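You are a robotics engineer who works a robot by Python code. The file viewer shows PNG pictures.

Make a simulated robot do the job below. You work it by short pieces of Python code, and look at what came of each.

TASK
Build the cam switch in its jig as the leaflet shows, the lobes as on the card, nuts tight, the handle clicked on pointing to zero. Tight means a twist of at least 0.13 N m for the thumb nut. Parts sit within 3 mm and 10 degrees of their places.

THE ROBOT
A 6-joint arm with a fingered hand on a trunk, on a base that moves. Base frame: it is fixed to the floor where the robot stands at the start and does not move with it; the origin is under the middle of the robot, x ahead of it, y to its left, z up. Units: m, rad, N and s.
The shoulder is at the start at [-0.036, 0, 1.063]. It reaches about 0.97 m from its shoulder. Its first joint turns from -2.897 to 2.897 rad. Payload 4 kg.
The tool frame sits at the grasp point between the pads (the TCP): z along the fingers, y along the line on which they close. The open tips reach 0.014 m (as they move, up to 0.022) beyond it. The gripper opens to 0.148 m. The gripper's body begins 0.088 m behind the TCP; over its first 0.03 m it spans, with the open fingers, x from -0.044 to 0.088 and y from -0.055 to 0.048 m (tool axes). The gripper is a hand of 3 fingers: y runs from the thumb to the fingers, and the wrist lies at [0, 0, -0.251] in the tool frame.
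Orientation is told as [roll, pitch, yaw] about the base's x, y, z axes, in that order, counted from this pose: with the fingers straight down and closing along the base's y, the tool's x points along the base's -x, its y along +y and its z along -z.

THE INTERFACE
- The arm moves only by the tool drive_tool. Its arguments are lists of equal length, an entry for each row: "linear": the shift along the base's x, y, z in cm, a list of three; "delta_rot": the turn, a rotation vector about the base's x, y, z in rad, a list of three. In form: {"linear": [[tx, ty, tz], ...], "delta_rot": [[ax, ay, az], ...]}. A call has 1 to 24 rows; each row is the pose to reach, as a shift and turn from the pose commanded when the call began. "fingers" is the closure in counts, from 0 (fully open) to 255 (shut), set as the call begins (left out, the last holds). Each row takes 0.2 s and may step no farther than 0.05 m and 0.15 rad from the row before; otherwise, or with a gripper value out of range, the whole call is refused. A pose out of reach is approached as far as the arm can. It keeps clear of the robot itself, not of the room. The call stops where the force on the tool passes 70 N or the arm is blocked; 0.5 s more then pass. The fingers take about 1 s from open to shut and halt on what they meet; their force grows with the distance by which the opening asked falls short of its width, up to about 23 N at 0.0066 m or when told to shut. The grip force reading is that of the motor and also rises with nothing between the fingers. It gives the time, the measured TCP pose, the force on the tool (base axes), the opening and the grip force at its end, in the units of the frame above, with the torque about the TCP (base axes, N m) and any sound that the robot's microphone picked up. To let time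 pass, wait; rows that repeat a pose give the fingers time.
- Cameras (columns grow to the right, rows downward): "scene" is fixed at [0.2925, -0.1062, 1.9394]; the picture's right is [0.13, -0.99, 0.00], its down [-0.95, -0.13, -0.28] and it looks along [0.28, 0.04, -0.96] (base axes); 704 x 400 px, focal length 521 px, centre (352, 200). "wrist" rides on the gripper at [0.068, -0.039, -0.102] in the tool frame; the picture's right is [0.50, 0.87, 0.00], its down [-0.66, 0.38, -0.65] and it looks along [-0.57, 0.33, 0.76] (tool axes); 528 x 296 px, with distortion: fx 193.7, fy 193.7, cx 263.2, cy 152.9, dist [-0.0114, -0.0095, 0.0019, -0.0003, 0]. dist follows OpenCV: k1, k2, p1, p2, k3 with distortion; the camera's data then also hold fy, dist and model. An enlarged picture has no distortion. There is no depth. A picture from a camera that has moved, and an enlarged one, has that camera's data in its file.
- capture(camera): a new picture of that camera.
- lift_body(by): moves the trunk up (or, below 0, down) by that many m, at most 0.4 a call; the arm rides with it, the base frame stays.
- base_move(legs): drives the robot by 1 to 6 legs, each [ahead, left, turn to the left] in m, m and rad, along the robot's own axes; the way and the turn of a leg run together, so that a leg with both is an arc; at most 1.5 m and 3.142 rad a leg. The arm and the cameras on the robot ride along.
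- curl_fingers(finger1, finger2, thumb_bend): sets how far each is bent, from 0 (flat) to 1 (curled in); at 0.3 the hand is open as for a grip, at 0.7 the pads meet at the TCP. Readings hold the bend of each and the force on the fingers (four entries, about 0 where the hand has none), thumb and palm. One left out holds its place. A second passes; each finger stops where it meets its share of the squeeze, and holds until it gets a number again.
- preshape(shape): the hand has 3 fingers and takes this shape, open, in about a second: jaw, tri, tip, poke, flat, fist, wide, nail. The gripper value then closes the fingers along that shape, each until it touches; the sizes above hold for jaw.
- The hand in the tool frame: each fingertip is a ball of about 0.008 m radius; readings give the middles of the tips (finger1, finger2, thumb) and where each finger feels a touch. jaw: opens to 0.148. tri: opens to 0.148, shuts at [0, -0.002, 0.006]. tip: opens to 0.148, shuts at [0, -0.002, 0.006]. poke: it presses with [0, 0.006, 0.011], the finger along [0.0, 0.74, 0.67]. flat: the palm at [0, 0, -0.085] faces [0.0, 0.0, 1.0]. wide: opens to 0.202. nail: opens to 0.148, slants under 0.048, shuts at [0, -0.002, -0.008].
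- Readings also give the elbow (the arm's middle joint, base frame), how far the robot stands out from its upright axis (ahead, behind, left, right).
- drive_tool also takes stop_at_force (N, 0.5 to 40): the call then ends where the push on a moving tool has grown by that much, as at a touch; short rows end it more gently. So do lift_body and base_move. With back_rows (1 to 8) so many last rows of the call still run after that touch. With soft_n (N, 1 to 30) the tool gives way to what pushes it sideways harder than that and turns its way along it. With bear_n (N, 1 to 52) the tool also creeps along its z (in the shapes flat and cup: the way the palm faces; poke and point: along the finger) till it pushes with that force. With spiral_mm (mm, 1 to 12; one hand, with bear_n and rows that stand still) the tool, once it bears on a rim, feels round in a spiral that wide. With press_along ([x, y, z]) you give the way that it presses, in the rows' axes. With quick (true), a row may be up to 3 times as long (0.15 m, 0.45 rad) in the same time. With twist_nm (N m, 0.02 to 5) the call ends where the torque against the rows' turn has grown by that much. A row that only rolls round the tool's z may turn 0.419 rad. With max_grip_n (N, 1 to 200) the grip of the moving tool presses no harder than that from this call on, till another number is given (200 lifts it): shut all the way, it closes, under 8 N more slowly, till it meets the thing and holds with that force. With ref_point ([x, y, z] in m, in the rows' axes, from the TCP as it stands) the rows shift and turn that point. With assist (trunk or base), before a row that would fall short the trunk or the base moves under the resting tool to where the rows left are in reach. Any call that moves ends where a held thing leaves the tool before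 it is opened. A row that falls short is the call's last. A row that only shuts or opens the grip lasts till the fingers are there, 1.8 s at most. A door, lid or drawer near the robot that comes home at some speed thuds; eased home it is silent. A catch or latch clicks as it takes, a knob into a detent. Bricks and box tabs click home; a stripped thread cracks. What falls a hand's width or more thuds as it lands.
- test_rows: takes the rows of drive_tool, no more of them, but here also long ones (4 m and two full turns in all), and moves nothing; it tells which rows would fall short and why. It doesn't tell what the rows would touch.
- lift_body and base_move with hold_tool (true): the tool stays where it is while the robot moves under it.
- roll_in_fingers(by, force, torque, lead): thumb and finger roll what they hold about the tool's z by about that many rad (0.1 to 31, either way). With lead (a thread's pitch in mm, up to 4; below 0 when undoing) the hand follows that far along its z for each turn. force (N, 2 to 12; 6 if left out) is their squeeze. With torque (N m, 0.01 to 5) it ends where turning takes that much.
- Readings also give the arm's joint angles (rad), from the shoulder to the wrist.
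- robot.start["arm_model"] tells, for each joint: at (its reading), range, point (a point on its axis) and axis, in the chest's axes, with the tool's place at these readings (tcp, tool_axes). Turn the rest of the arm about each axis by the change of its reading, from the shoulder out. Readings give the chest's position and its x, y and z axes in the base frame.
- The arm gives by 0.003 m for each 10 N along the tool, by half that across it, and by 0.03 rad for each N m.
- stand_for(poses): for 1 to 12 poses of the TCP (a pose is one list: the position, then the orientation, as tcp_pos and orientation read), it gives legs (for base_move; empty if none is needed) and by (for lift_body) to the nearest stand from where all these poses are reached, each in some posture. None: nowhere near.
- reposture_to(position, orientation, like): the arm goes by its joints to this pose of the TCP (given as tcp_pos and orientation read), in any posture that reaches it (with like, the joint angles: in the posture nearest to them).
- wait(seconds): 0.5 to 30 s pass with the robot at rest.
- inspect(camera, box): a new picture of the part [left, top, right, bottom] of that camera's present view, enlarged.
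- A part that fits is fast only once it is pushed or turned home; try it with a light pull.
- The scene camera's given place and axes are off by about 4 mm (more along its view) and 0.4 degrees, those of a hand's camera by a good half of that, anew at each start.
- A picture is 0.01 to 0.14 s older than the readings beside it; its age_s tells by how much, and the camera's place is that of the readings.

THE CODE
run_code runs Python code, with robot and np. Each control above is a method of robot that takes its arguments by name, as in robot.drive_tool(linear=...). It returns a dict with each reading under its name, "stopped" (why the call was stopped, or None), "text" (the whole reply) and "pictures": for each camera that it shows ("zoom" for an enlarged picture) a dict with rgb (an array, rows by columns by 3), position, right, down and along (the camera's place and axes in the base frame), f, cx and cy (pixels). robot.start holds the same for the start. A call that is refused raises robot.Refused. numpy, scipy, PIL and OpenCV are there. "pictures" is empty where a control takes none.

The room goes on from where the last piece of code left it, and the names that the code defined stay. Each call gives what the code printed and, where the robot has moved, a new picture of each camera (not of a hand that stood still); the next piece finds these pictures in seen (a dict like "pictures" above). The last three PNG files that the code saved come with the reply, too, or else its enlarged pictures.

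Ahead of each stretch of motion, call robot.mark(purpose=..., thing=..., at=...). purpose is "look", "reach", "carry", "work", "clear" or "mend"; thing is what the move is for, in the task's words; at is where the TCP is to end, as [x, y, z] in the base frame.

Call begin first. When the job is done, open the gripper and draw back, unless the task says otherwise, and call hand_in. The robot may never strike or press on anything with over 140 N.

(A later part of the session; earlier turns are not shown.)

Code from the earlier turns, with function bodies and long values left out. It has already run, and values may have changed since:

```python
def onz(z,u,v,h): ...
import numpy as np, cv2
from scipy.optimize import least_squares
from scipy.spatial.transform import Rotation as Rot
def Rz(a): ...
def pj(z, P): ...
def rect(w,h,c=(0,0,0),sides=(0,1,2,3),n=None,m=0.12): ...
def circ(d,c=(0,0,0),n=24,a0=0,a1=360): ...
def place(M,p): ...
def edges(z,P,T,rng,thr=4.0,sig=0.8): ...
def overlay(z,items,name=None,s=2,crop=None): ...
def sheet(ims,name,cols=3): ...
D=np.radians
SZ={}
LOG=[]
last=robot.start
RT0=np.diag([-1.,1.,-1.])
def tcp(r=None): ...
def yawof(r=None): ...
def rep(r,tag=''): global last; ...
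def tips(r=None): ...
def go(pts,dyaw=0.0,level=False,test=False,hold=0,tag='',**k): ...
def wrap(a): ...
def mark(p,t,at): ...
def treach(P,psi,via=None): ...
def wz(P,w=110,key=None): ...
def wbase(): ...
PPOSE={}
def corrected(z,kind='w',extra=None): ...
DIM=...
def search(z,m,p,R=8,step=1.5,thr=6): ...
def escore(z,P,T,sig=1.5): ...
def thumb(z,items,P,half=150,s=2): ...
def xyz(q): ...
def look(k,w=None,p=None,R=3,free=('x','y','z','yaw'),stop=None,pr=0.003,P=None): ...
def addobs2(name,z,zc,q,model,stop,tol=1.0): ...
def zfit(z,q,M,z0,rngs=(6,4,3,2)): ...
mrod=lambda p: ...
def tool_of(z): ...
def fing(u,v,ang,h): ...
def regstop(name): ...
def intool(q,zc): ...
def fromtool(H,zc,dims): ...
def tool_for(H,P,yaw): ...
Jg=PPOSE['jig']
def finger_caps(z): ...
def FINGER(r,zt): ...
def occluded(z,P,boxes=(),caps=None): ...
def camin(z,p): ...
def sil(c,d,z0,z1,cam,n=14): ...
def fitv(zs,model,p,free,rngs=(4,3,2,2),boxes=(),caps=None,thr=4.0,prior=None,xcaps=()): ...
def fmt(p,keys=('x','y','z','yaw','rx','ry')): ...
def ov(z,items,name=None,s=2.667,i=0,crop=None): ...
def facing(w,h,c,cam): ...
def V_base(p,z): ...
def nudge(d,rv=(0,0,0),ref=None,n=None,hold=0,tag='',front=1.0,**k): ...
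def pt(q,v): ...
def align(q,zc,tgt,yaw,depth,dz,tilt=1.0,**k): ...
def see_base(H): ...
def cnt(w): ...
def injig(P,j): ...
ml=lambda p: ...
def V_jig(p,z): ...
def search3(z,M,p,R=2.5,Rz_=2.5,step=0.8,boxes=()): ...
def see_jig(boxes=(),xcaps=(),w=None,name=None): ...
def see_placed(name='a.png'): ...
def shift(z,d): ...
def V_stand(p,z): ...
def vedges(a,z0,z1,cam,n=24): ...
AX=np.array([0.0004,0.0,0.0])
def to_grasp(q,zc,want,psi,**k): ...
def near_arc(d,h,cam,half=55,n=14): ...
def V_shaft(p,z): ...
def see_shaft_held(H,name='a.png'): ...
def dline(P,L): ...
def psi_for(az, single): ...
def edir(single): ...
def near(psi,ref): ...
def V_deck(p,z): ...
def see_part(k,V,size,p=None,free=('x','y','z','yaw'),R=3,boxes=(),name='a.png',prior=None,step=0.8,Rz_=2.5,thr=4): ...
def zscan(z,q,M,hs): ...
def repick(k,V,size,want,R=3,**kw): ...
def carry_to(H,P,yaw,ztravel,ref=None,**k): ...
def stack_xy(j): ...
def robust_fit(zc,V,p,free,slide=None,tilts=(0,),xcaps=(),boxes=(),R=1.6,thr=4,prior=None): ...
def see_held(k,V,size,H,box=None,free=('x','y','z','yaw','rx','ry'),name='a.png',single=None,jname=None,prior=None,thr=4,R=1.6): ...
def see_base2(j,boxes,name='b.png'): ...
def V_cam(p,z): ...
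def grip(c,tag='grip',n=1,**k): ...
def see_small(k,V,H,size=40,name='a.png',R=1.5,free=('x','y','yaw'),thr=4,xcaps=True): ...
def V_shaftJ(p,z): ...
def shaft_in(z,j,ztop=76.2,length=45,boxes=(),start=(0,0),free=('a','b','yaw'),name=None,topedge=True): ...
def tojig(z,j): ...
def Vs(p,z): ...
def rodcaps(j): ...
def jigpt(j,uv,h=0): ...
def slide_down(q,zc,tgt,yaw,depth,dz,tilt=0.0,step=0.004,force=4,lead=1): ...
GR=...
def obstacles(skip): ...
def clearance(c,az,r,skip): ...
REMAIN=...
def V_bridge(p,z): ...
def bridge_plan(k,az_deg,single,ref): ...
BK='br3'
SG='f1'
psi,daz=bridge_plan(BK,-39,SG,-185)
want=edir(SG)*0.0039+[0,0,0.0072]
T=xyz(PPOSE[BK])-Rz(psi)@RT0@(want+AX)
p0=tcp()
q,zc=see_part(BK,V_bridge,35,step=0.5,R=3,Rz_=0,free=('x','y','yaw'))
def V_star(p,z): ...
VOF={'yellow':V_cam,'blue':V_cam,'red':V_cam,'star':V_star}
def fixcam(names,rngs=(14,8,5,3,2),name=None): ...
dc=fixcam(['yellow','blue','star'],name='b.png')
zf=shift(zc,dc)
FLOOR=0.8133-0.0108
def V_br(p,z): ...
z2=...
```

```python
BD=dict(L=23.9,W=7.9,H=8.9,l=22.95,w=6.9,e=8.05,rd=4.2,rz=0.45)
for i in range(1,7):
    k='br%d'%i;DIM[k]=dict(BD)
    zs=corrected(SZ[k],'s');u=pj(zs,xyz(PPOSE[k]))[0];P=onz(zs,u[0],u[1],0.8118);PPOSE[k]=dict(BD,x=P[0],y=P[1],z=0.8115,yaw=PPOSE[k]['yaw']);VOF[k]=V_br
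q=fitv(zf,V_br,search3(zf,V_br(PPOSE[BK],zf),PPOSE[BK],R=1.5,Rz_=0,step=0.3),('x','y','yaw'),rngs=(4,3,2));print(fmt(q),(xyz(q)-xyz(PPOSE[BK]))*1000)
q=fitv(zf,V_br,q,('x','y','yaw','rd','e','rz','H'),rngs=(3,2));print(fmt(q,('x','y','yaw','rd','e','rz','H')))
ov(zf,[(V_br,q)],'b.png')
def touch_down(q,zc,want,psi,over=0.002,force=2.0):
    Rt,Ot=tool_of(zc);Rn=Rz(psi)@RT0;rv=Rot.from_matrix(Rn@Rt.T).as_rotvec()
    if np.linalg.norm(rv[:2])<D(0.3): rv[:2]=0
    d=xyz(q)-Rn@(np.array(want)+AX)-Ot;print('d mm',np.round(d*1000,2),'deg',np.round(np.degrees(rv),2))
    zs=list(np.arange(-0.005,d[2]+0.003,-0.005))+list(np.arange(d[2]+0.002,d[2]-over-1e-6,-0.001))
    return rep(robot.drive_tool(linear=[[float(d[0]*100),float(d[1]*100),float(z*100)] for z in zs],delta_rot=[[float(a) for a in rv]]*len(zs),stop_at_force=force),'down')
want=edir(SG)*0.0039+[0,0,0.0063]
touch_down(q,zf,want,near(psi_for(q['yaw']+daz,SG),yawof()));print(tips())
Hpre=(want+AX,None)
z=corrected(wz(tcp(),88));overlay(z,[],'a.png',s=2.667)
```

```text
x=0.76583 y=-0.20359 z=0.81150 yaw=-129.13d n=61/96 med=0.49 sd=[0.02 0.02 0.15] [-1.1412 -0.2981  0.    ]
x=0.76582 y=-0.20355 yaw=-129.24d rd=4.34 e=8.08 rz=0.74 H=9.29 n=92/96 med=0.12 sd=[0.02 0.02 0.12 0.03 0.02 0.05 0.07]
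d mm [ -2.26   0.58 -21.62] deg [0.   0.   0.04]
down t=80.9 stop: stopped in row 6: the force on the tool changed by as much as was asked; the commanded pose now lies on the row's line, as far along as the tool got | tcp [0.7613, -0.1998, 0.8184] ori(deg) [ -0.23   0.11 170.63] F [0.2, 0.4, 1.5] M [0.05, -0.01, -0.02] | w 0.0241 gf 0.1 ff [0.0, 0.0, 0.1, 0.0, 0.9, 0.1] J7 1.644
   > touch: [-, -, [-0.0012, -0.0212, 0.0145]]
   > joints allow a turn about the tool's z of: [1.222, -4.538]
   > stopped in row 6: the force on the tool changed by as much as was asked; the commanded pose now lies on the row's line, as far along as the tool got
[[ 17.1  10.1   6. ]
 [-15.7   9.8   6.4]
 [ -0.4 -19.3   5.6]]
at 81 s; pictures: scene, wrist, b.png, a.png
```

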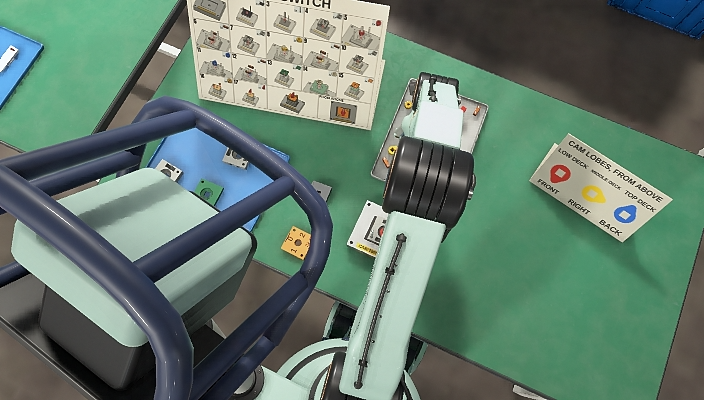

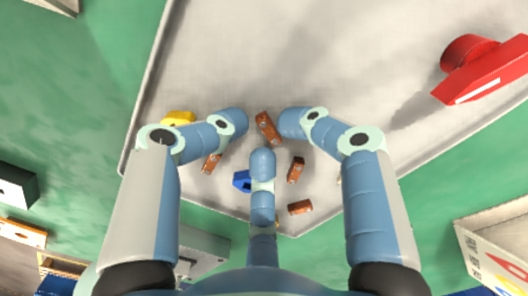

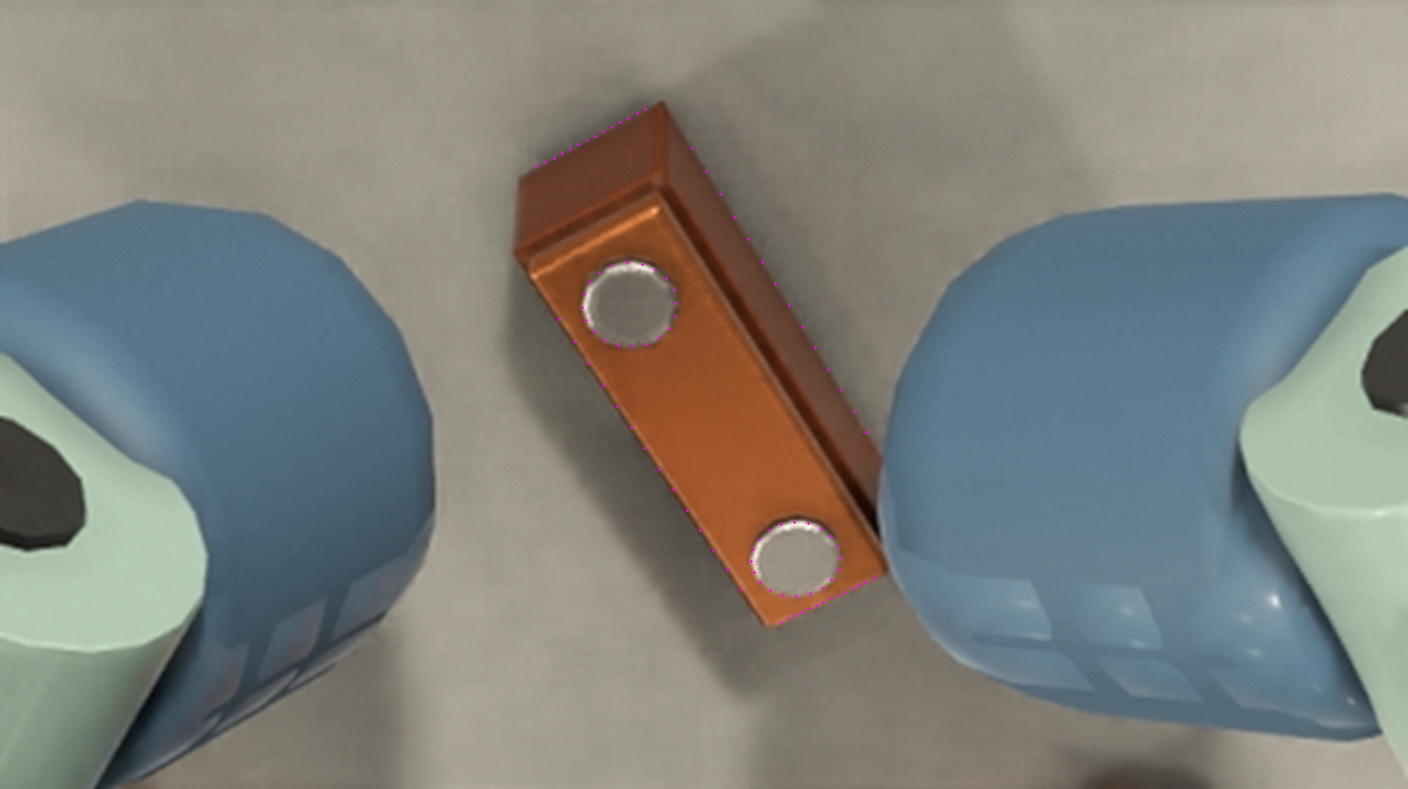

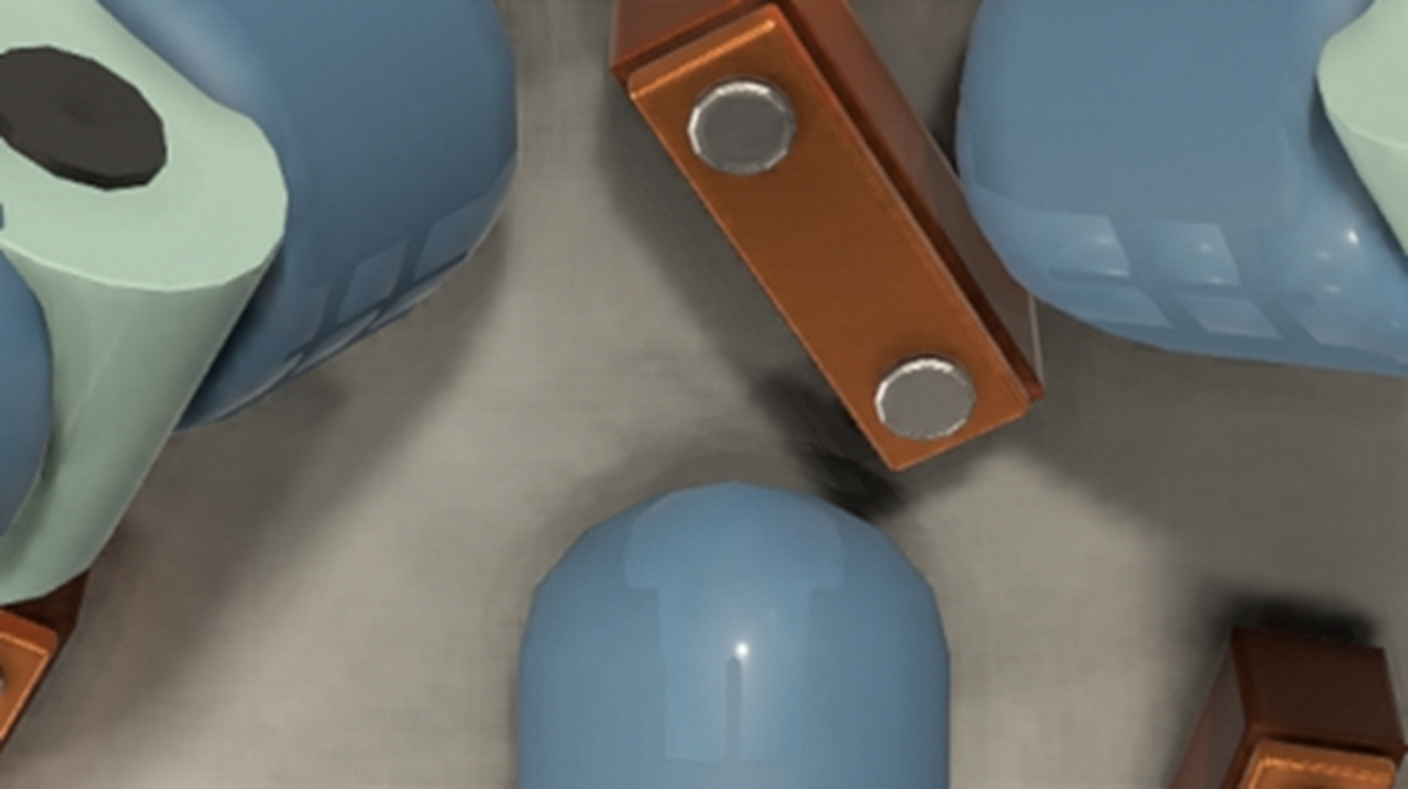

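```python
BD.update(rd=4.34,e=8.08,rz=0.74,H=9.29)
for i in range(1,7): DIM['br%d'%i]=dict(BD);PPOSE['br%d'%i].update(BD)
def fit_bridge(H,free=('x','y','z','yaw'),R=2.0,name='a.png',prior=None,xc=False):
    b=corrected(wbase());p=fromtool(H,b,BD);zc=corrected(wz(pt(p,(0,0,-3)),88))
    best=None
    for dy in(0,-4,4):
        s=dict(p,yaw=p['yaw']+D(dy));s=search3(zc,V_br(s,zc),s,R=R,Rz_=0,step=0.35);sc=escore(zc,*place(V_br(s,zc),s))
        if best is None or sc>best[0]: best=(sc,s)
    xcaps=[c for c in rodcaps(Jg) if c[1][2]>p['z']] if xc else ()
    caps=[(a,b_,r*0.92) for a,b_,r in finger_caps(zc)]
    q=fitv(zc,V_br,best[1],('x','y','yaw'),rngs=(5,3),caps=caps,xcaps=xcaps)
    q=fitv(zc,V_br,q,free,rngs=(3,2,2),prior=prior,caps=caps,xcaps=xcaps)
    print('bridge',fmt(q),'tool',np.round(intool(q,zc)[0]*1000,2))
    if name: ov(zc,[(V_br,q)],name)
    return q,zc
b=corrected(wbase());Rt,Ot=tool_of(b);P=Ot+Rt@(want+AX)
H=intool(dict(x=P[0],y=P[1],z=P[2],yaw=q['yaw']),b)
q,zc=fit_bridge(H,name='b.png');H0=intool(q,zc)
grip(255,n=5,max_grip_n=5);print(tips())
q,zc=fit_bridge(H0,free=('x','y','z','yaw','rx','ry'),prior={'rx':0.1,'ry':0.1})
```

```text
bridge x=0.76809 y=-0.20350 z=0.81393 yaw=-129.19d rx=0.00d ry=0.00d n=87/92 med=0.18 sd=[0.07 0.03 0.1  0.11] tool [5.98 1.97 5.64]
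grip t=82.4 stop: None | tcp [0.7614, -0.1998, 0.8184] ori(deg) [ -0.23   0.11 170.63] F [0.2, 0.5, 0.2] M [0.02, 0.01, 0.03] | w 0.009 gf 5.3 ff [5.8, 2.7, 0.0, 0.1, 3.5, 0.1] J7 1.646
   > mean force: [0.12, 0.35, 0.8]
   > touch: [[0.0083, 0.0052, 0.0062], [-0.0033, 0.0059, 0.0057], [0.0043, -0.0065, 0.0062]]
   > joints allow a turn about the tool's z of: [1.222, -4.538]
[[12.   7.9  5.4]
 [-8.2  3.2  4.4]
 [ 0.  -8.9  4.7]]
bridge x=0.76725 y=-0.20356 z=0.81398 yaw=-133.01d rx=1.59d ry=1.73d n=60/66 med=0.12 sd=[0.07 0.03 0.12 0.2  0.27 0.22] tool [5.16 2.17 5.61]
at 82 s; pictures: scene, wrist, b.png, a.png
```

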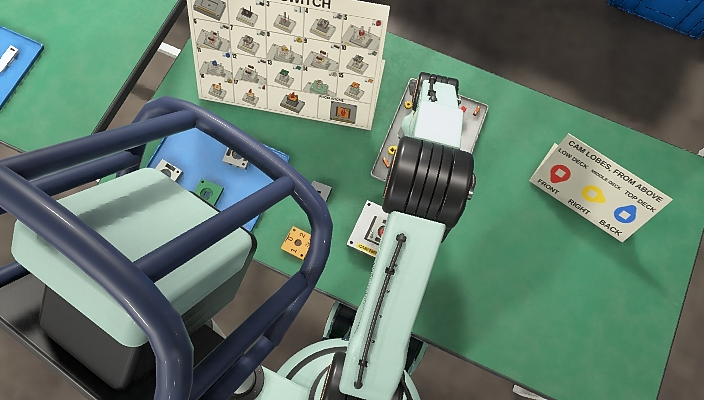

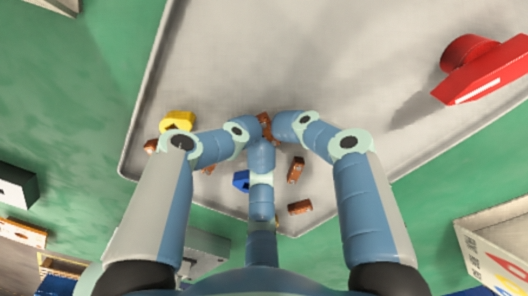

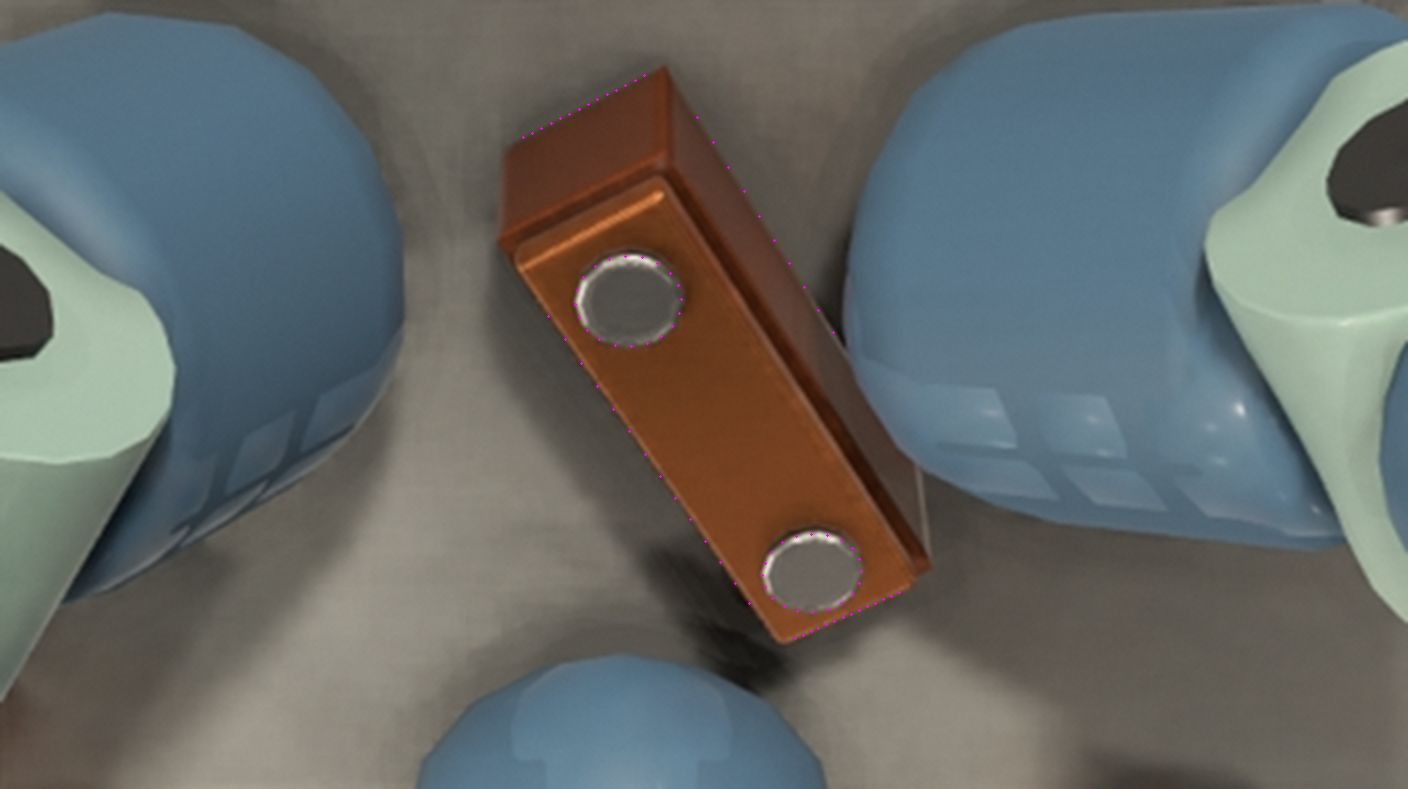

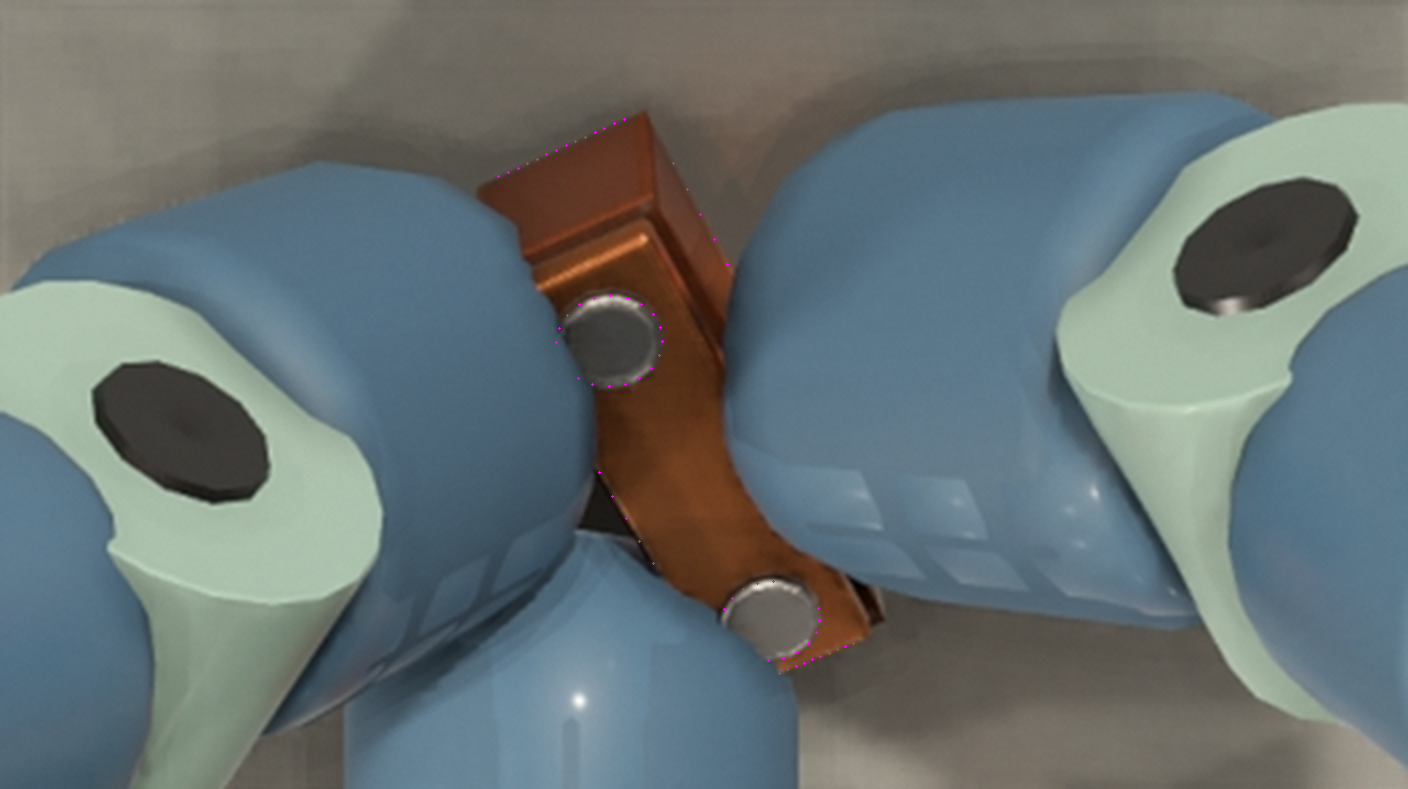

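```python
H=intool(q,zc)
grip(cnt(0.0105),n=3);print(tips())
q,zc=fit_bridge(H,free=('x','y','z','yaw','rx','ry'),prior={'rx':0.1,'ry':0.1},R=3)
```

```text
grip t=83.5 stop: None | tcp [0.7614, -0.1998, 0.8187] ori(deg) [ -0.23   0.11 170.63] F [-0.7, 0.2, 1.5] M [0.0, 0.01, -0.01] | w 0.0104 gf 0.0 ff [2.2, 0.4, 0.0, 0.0, 0.5, 0.0] J7 1.646
   > mean force: [-0.37, 0.05, 0.85]
   > touch: [[0.0111, 0.0059, 0.0109], [-0.0043, 0.0074, 0.0057], [0.0066, -0.0065, 0.0055]]
   > joints allow a turn about the tool's z of: [1.222, -4.538]
[[ 14.3   9.3   5.9]
 [ -8.9   3.9   3.2]
 [  0.9 -10.8   5.5]]
bridge x=0.76760 y=-0.20377 z=0.81382 yaw=-133.64d rx=1.66d ry=1.88d n=78/87 med=0.14 sd=[0.07 0.03 0.12 0.14 0.22 0.21] tool [5.47 2.32 6.03]
at 84 s; pictures: scene, wrist, a.png
```

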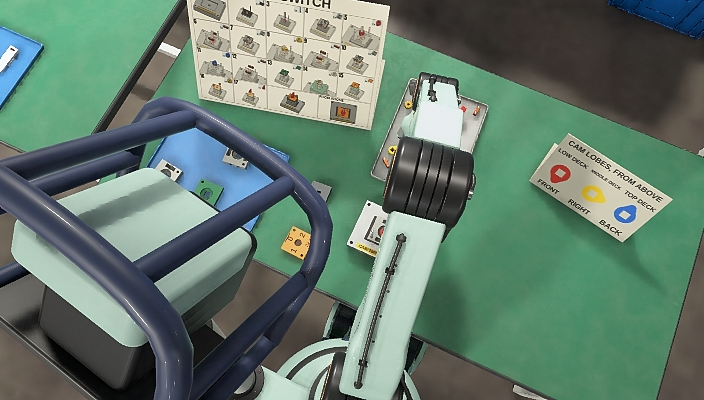

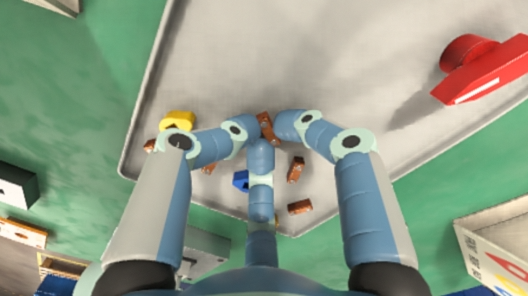

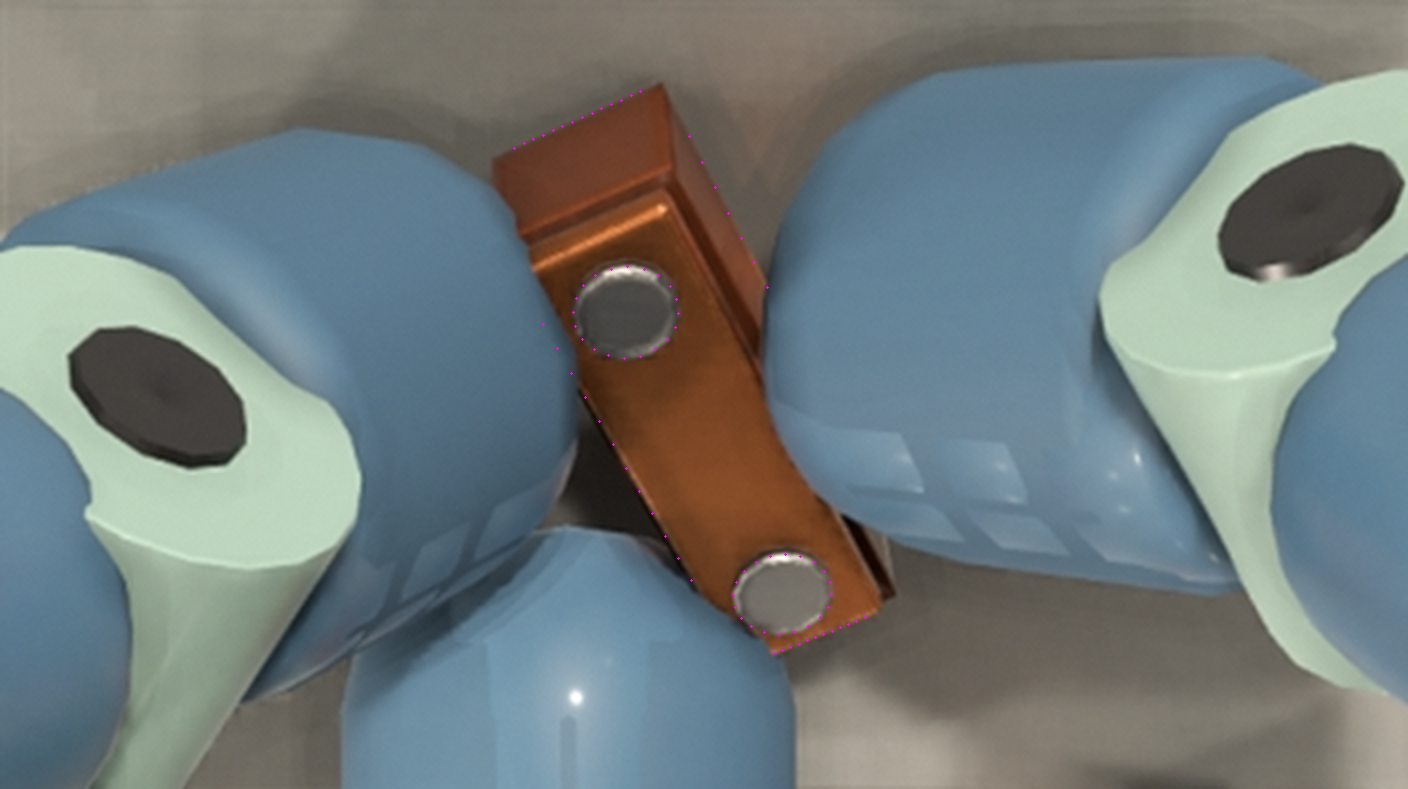

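```python
def bend(r): return 0.3+(82-r)/185
def radii(): 
    t=tips();return np.round([t[0]@edir('f1'),t[1]@edir('f2'),t[2]@edir('thumb')],1)
H=intool(q,zc);print(radii(),last['bend'])
rep(robot.curl_fingers(finger2=bend(13.3),thumb_bend=bend(13.3)),'curl');print(radii(),last['bend'])
rep(robot.curl_fingers(finger1=bend(12.5)),'curl');print(radii(),last['bend'])
q,zc=fit_bridge(H,free=('x','y','z','yaw','rx','ry'),prior={'rx':0.1,'ry':0.1},R=3)
```

```text
[17.   9.7 10.8] [0.66, 0.7, 0.68]
curl t=84.4 stop: None | tcp [0.7615, -0.1999, 0.8188] ori(deg) [ -0.23   0.11 170.51] F [0.4, 0.2, 1.7] M [-0.02, -0.04, -0.01] | w 0.0102 gf 1.4 ff [1.6, 0.0, 0.0, 0.1, 0.1, 0.0] J7 1.646
   > mean force: [0.0, 0.15, 0.84]
   > touch: [[0.0127, 0.0059, 0.0153], -, -]
[17.  13.1 13. ] [0.66, 0.68, 0.67]
curl t=85.7 stop: None | tcp [0.76, -0.2002, 0.8197] ori(deg) [  0.06   0.17 170.51] F [0.0, -1.5, 2.6] M [-0.08, -0.02, -0.01] | w 0.0071 gf 2.5 ff [3.9, 0.3, 0.1, 0.1, 1.0, 0.1] J7 1.648
   > mean force: [0.1, -0.94, 2.41]
   > touch: [[0.0089, 0.0061, 0.0131], -, [0.0044, -0.0074, 0.0078]]
[14.1 13.1 11.7] [0.66, 0.68, 0.67]
bridge x=0.76613 y=-0.20108 z=0.81326 yaw=-137.67d rx=0.28d ry=0.37d n=76/83 med=0.11 sd=[0.07 0.03 0.12 0.13 0.22 0.19] tool [4.34 0.46 6.77]
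at 86 s; pictures: scene, wrist, a.png
```

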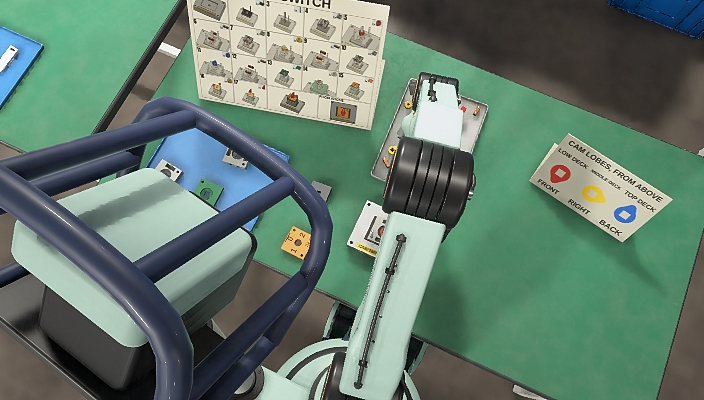

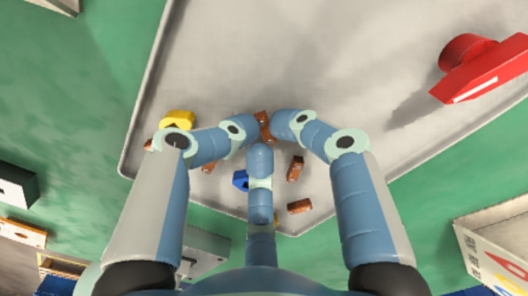

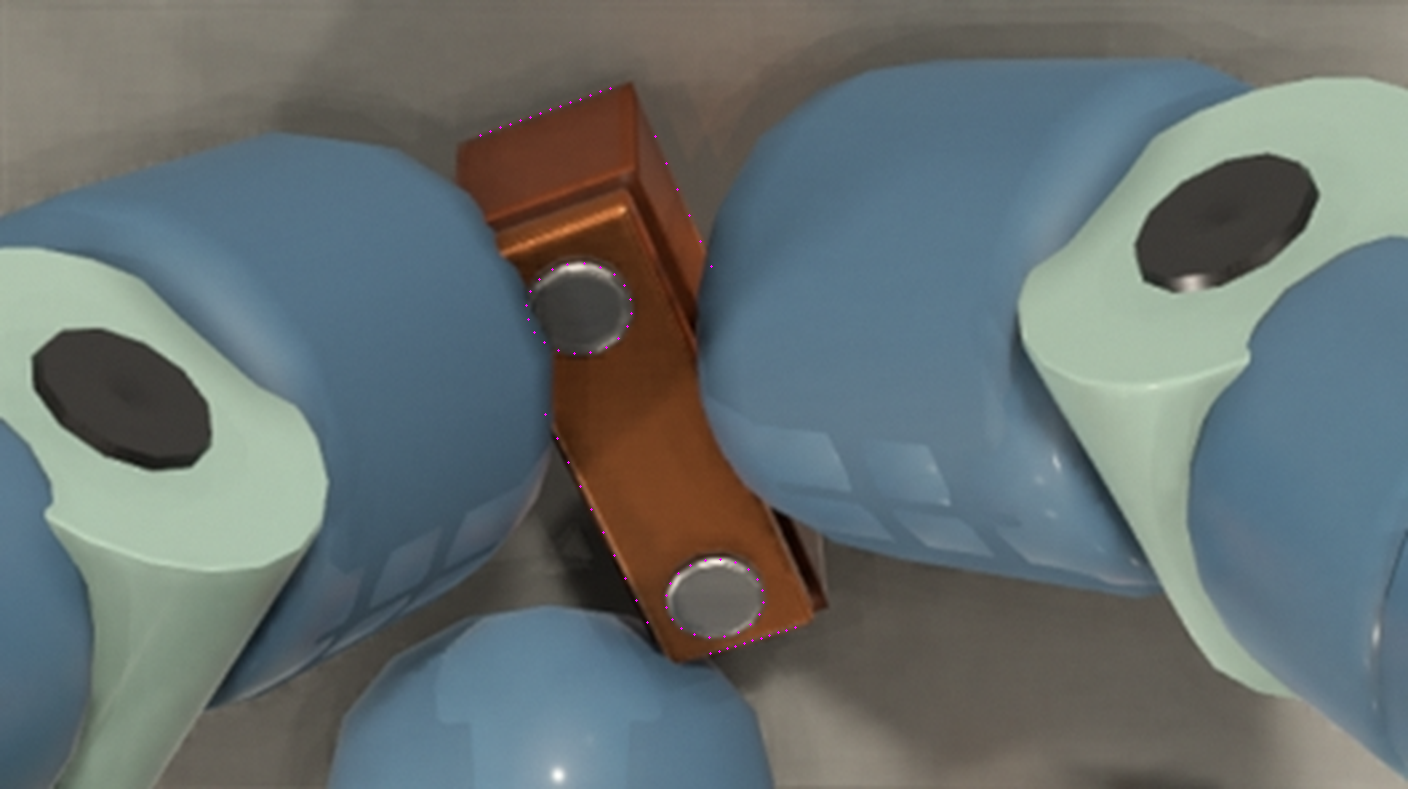

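```python
print(last['text'])
for r in LOG[-5:]: print(np.array(r['fingertips'])*1000,r['bend'])
print(np.degrees(wrap(psi_for(q['yaw']+daz,SG)-yawof())))
```

```text
clock: 85.7
tcp_pos: [0.76, -0.2002, 0.8197]
orientation: [0.001, 0.003, 2.976]
contact_force: [0.0, -1.5, 2.6]
mean force: [0.1, -0.94, 2.41]
moment: [-0.08, -0.02, -0.01]
grip_width: 0.0071
grip_force: 2.5
shape: fingers
bend: [0.66, 0.68, 0.67]
finger forces: [3.9, 0.3, 0.1, 0.1, 1.0, 0.1]
fingertips: [[0.0129, 0.0058, 0.0069], [-0.0125, 0.0046, 0.005], [0.0002, -0.0117, 0.0051]]
touch: [[0.0089, 0.0061, 0.0131], -, [0.0044, -0.0074, 0.0078]]
joint angles: [-0.183, 0.593, 0.0, 1.665, -0.049, 0.71, 1.648]
elbow: [0.5067, -0.1749, 1.3058]
trunk travel left (down, up): [-0.215, 0.102]
robot x, y, heading: [0.2581, -0.1416, -0.305]
stands out: [0.585, 0.305, 0.347, 0.26]
chest position: [0.1953, -0.1234, 1.0699]
chest axes: [[0.9396, -0.2954, -0.1728], [0.3, 0.954, 0.0001], [0.1648, -0.0519, 0.985]]
[[ 17.1  10.1   6. ]
 [-15.7   9.8   6.4]
 [ -0.4 -19.3   5.6]] [0.64, 0.64, 0.64]
[[12.   7.9  5.4]
 [-8.2  3.2  4.4]
 [ 0.  -8.9  4.7]] [0.67, 0.7, 0.68]
[[ 14.3   9.3   5.9]
 [ -8.9   3.9   3.2]
 [  0.9 -10.8   5.5]] [0.66, 0.7, 0.68]
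[[ 14.3   9.3   5.9]
 [-12.5   4.6   5. ]
 [ -0.2 -13.    4.2]] [0.66, 0.68, 0.67]
[[ 12.9   5.8   6.9]
 [-12.5   4.6   5. ]
 [  0.2 -11.7   5.1]] [0.66, 0.68, 0.67]
-8.177366883174406
at 86 s; pictures: none, as the robot has not moved
```

```python
H=intool(q,zc)
mark('carry','contact bridge',tcp()+[0,0,0.008])
nudge([0,0,0.008],n=3);print(tips(),radii())
q,zc=fit_bridge(H,free=('x','y','z','yaw','rx','ry'),prior={'rx':0.1,'ry':0.1},R=3)
```

```text
nudge mm [0. 0. 8.] deg [0. 0. 0.]
 t=87.2 stop: None | tcp [0.7625, -0.1977, 0.828] ori(deg) [ -0.06   0.06 170.63] F [0.3, 0.4, 0.1] M [0.02, 0.04, -0.01] | w 0.0058 gf 0.3 ff [0.2, 0.1, 0.0, 0.1, 0.1, 0.1] J7 1.648
   > joints allow a turn about the tool's z of: [1.222, -4.538]
[[ 12.8   4.3   7. ]
 [-12.5   4.6   5. ]
 [  0.2 -11.7   5.6]] [13.2 13.1 11.7]
bridge x=0.76395 y=-0.19914 z=0.81365 yaw=-144.43d rx=4.51d ry=-5.80d n=19/31 med=0.59 sd=[0.29 0.09 0.57 0.43 1.21 1.27] tool [ 2.57 -0.25 14.77]
at 87 s; pictures: scene, wrist, a.png
```

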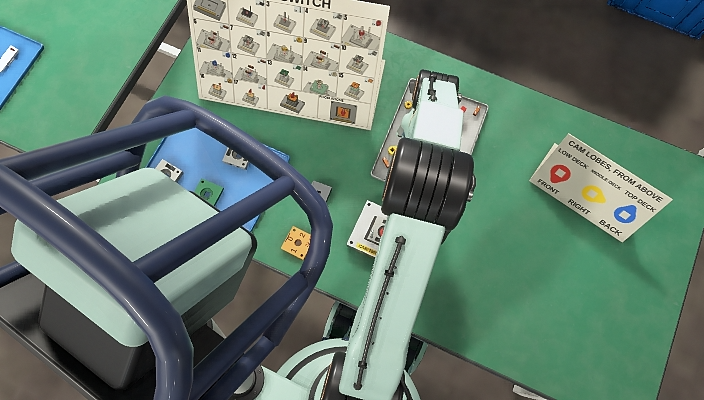

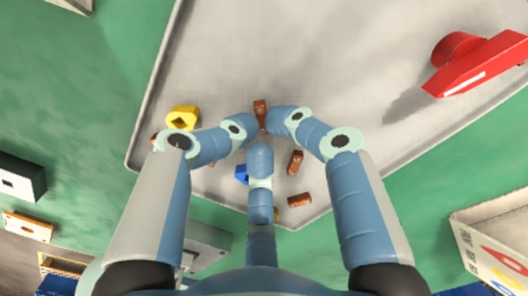

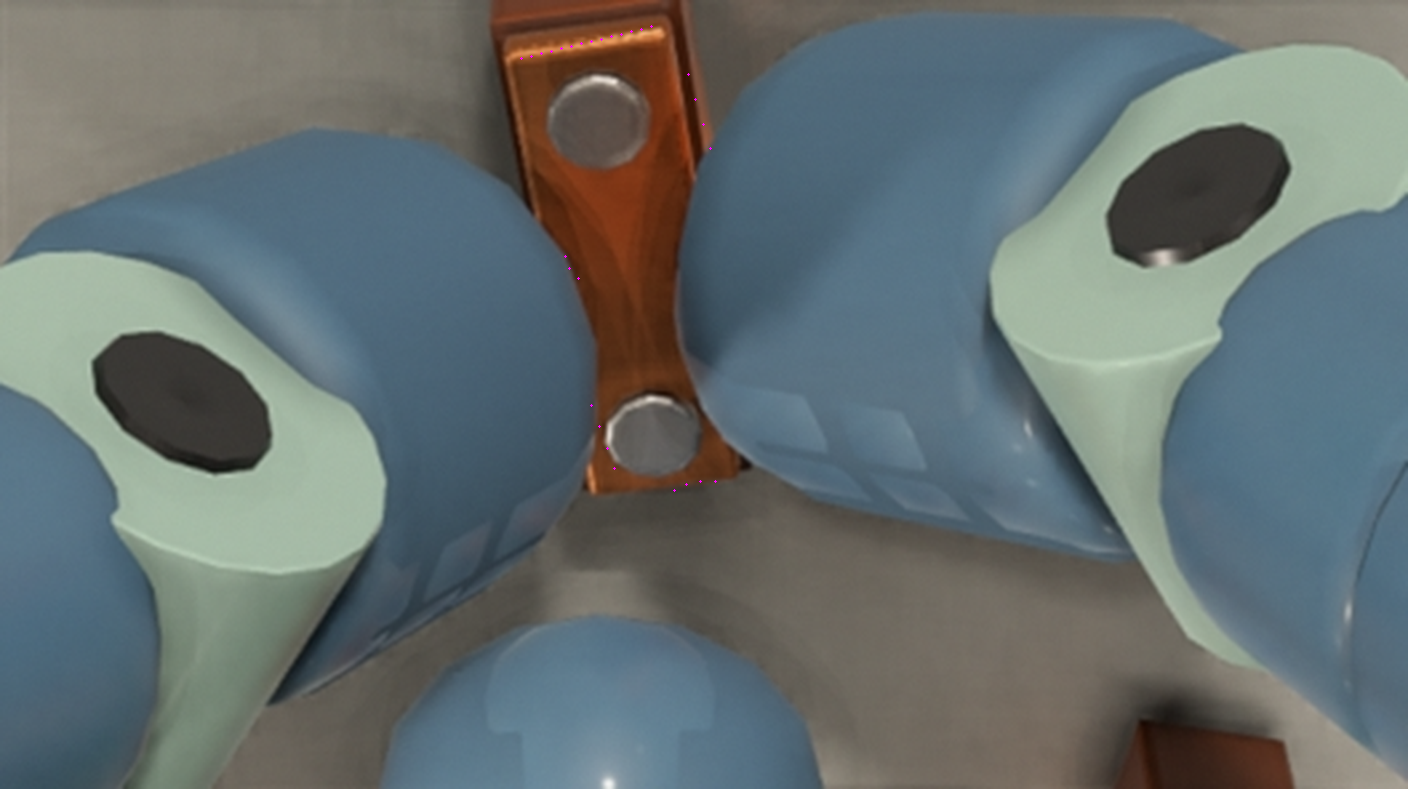

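```python
mark('mend','contact bridge',tcp()-[0,0,0.009])
grip(cnt(0.023),'open');print(tips())
b=corrected(wbase());best=None
zc=corrected(wz([0.765,-0.2,0.809],88))
for y in(-144,-148,-152,-156,-160):
    s=dict(BD,x=0.7655,y=-0.200,z=0.8128,yaw=D(y));s=search3(zc,V_br(s,zc),s,R=3,Rz_=0,step=0.4);sc=escore(zc,*place(V_br(s,zc),s))
    if best is None or sc>best[0]: best=(sc,s)
q=fitv(zc,V_br,best[1],('x','y','yaw'),rngs=(5,3));q=fitv(zc,V_br,q,('x','y','z','yaw'),rngs=(3,2,2));print(fmt(q),intool(q,zc)[0]*1000)
ov(zc,[(V_br,q)],'a.png')
```

```text
open t=87.9 stop: None | tcp [0.7626, -0.1978, 0.828] ori(deg) [ -0.06   0.06 170.51] F [-0.4, 0.1, 0.0] M [-0.05, 0.0, 0.0] | w 0.0228 gf 0.0 ff [0.0, 0.0, 0.0, 0.0, 0.0, 0.0] J7 1.648
   > mean force: [0.13, -0.29, 0.21]
   > joints allow a turn about the tool's z of: [1.222, -4.538]
[[ 15.8  10.7   6. ]
 [-17.1  10.4   5.9]
 [  0.1 -20.1   6.5]]
x=0.76338 y=-0.19833 z=0.81287 yaw=-148.97d n=32/51 med=0.42 sd=[0.13 0.05 0.25 0.21] [ 1.8636 -1.0348 15.4455]
at 88 s; pictures: scene, wrist, a.png
```

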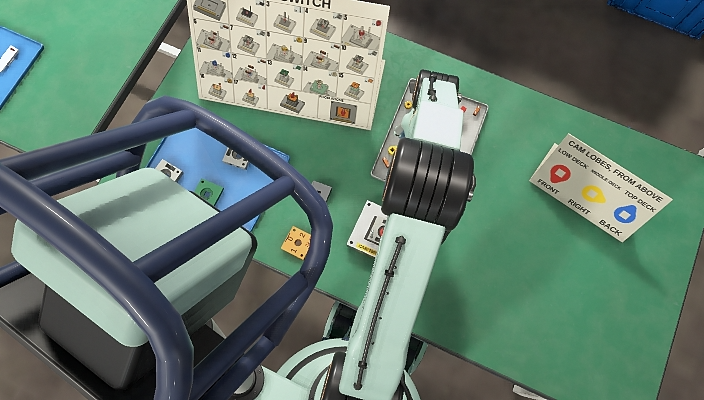

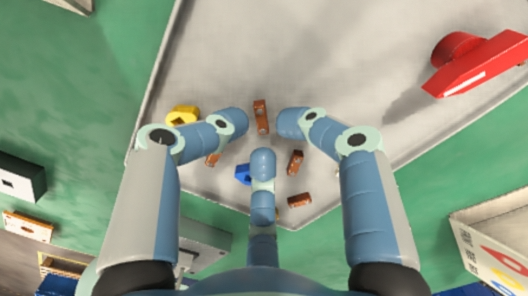

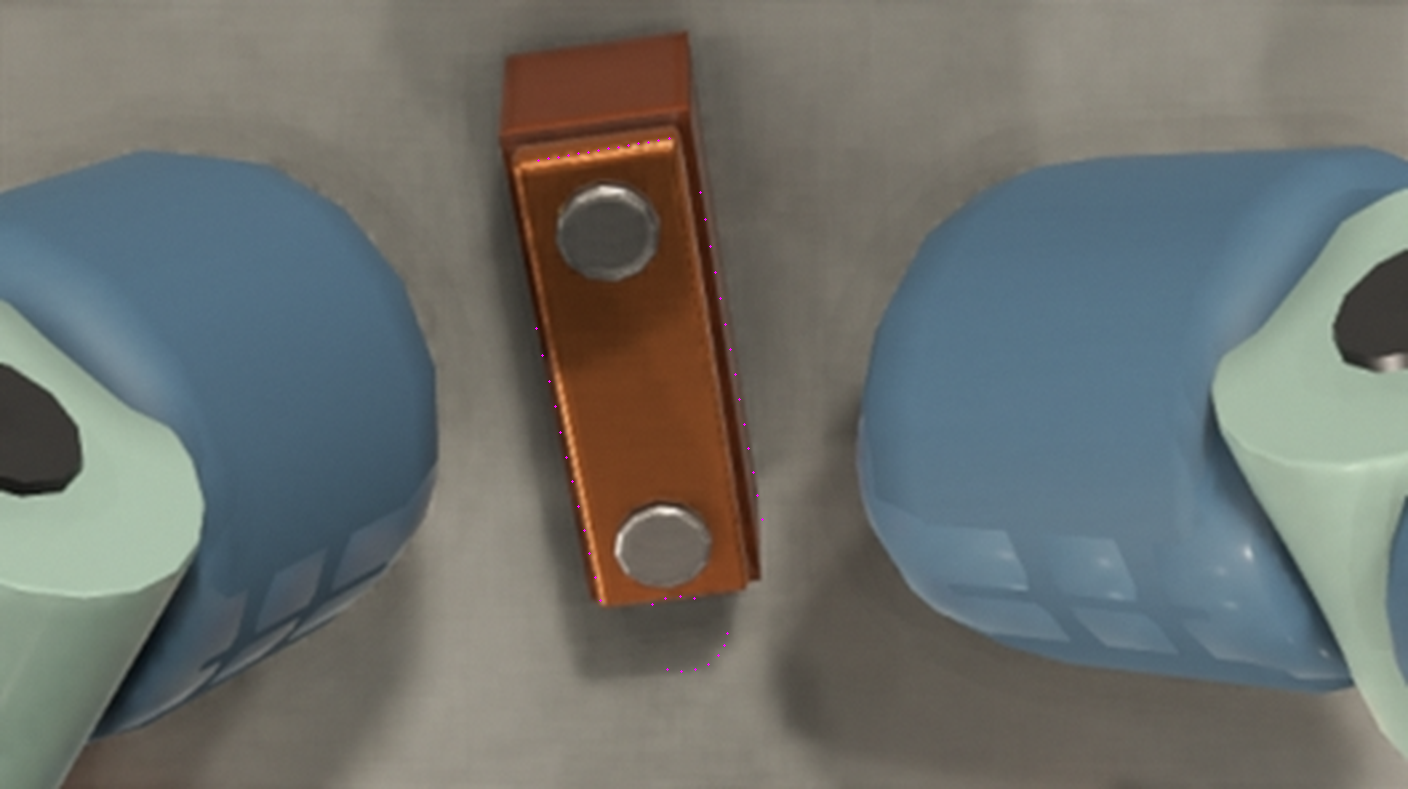

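```python
def find_rivets(z,h):
    hsv=cv2.cvtColor(z['rgb'],cv2.COLOR_RGB2HSV).astype(int)
    cop=((hsv[...,0]<18)|(hsv[...,0]>172))&(hsv[...,1]>110)
    m=cv2.morphologyEx(cop.astype(np.uint8),cv2.MORPH_CLOSE,np.ones((3,3),np.uint8))
    g=(hsv[...,1]<60).astype(np.uint8);out=[]
    R=2.17/1000*z['f']/abs((h-z['position'][2])/z['along'][2])
    yy,xx=np.mgrid[-30:31,-30:31];rr=np.hypot(xx,yy/0.9)
    k1=(rr<R*0.8).astype(np.float32);k2=((rr>R*1.1)&(rr<R*1.45)).astype(np.float32)
    s=cv2.filter2D(g.astype(np.float32),-1,k1/k1.sum())*cv2.filter2D(m.astype(np.float32),-1,k2/k2.sum())
    for _ in range(6):
        v,u=np.unravel_index(np.argmax(s),s.shape)
        if s[v,u]<0.3: break
        out.append((onz(dict(z,s=1),u,v,h),s[v,u]));cv2.circle(s,(int(u),int(v)),int(R*2.5),0,-1)
    return out
def bridge_init(z,p):
    rv=find_rivets(z,p['z']+0.0007);best=None
    for i in range(len(rv)):
        for k in range(i):
            a,b=rv[i][0],rv[k][0];L=np.linalg.norm(a-b)*1000;c=(a+b)/2;dist=np.linalg.norm(c[:2]-xyz(p)[:2])
            if abs(L-16.2)<1.6 and(best is None or dist<best[0]): best=(dist,c,np.arctan2(*(a-b)[[1,0]]))
    if best is None: print('rivets not found',len(rv));return None
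    y=min((best[2],best[2]+np.pi),key=lambda a:abs(wrap(a-p['yaw'])))
    return dict(p,x=best[1][0],y=best[1][1],yaw=near(y,p['yaw']))
def fit_bridge(p,free=('x','y','z','yaw'),name='a.png',prior=None,xc=False):
    b=corrected(wbase())
    if isinstance(p,tuple): p=fromtool(p,b,BD)
    p={k:v for k,v in p.items() if k[0]!='_'}
    zc=corrected(wz(pt(p,(0,0,-3)),88));s=bridge_init(zc,p) or p
    s=search3(zc,V_br(s,zc),s,R=0.9,Rz_=0,step=0.3)
    xcaps=[c for c in rodcaps(Jg) if c[1][2]>p['z']] if xc else ()
    caps=[(a,b_,r*0.92) for a,b_,r in finger_caps(zc)]
    q=fitv(zc,V_br,s,('x','y','yaw'),rngs=(6,4,3),caps=caps,xcaps=xcaps)
    q=fitv(zc,V_br,q,free,rngs=(4,3,2,2),prior=prior,caps=caps,xcaps=xcaps)
    t=intool(q,zc)[0]*1000;e=edir(SG)
    print('bridge',fmt(q),'| tool',np.round(t,2),'toward single %.2f along %.2f'%(t@e,t@np.array([-e[1],e[0],0])))
    if name: ov(zc,[(V_br,q)],name)
    return q,zc
q,zc=fit_bridge(q)
PPOSE[BK].update(x=q['x'],y=q['y'],yaw=q['yaw'])
az=q['yaw']+daz;c=xyz(q)[:2]-0.0044*np.array([np.cos(az),np.sin(az)]);print(np.degrees(az),clearance(c,az+D(np.array([0,120,240])),19.5,BK))
```

```text
bridge x=0.76773 y=-0.19598 z=0.81281 yaw=-150.62d n=77/89 med=0.23 sd=[0.09 0.03 0.15 0.14] | tool [ 5.78 -4.06 15.53] toward single 2.97 along -6.40
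-60.62455861418336 [(28.3, 'br4'), (20.7, 'yellow'), (9.7, 'br2')]
at 88 s; pictures: a.png
```

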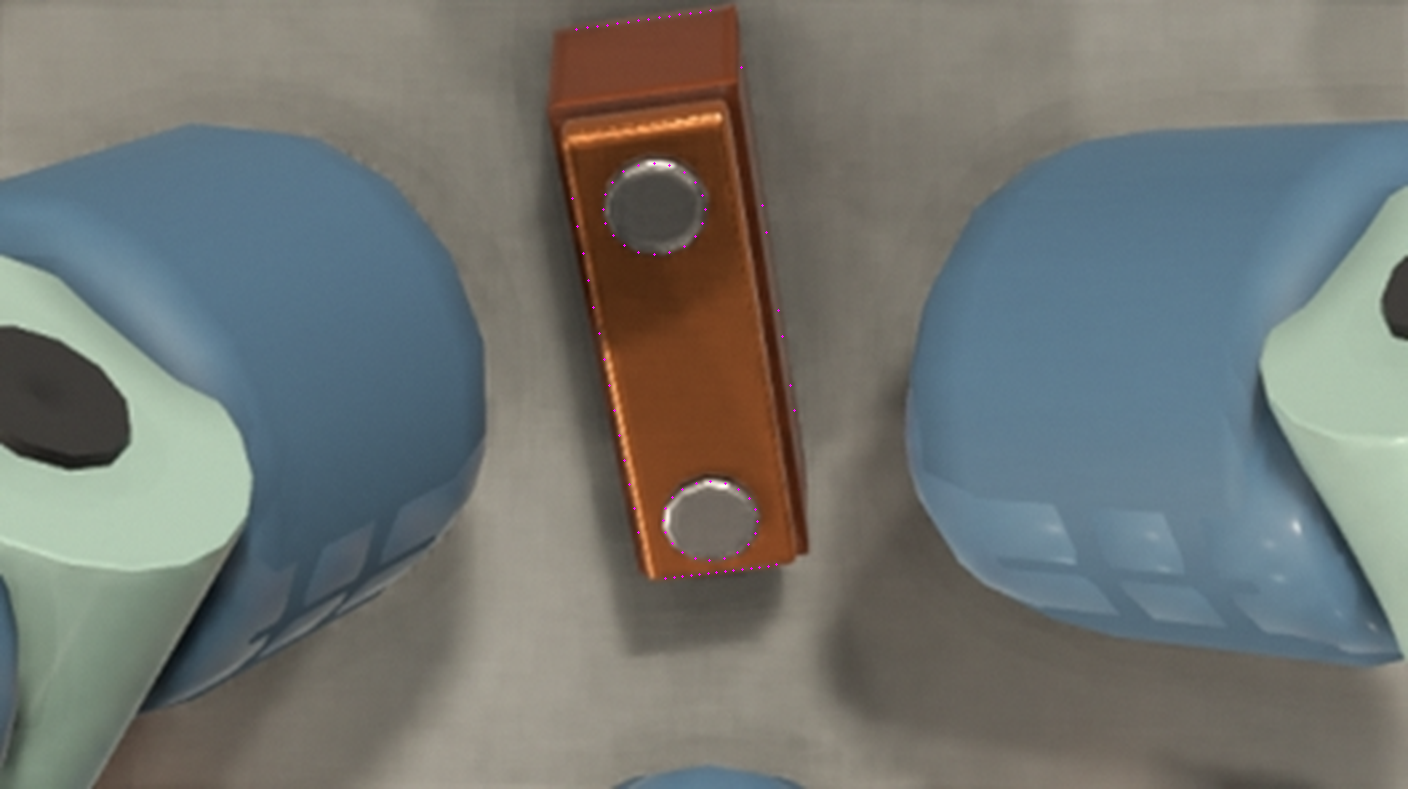

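```python
AX=np.array([0.0007,0.0002,0.0])
def predict(want,yaw_rel):
    b=corrected(wbase());Rt,Ot=tool_of(b);P=Ot+Rt@(np.array(want)+AX)
    return dict(BD,x=P[0],y=P[1],z=P[2],yaw=yaw_rel)
want=edir(SG)*0.0043+[0,0,0.0068]
to_grasp(q,zc,want,near(psi_for(q['yaw']+daz,SG),yawof()),n=5,front=0.6)
q,zc=fit_bridge(predict(want,q['yaw']));print('want',(want+AX)*1000,np.degrees(wrap(psi_for(q['yaw']+daz,SG)-yawof())))
```

```text
nudge mm [ 3.8   7.37 -8.7 ] deg [  0.     0.   -21.29]
 t=89.1 stop: None | tcp [0.7642, -0.1922, 0.819] ori(deg) [ -0.11  -0.06 149.54] F [-0.6, 0.1, 1.1] M [-0.01, 0.06, -0.02] | w 0.0233 gf 0.0 ff [0.1, 1.3, 0.0, 0.0, 0.1, 0.0] J7 2.032
   > touch: [-, [-0.0154, 0.0089, 0.0162], -]
   > joints allow a turn about the tool's z of: [0.873, -5.061]
bridge x=0.76843 y=-0.19591 z=0.81415 yaw=-150.68d n=89/93 med=0.16 sd=[0.07 0.01 0.1  0.11] | tool [4.7  2.03 6.25] toward single 5.08 along -0.59
want [4.4239 2.35   6.8   ] -0.2180291973940826
at 89 s; pictures: scene, wrist, a.png
```

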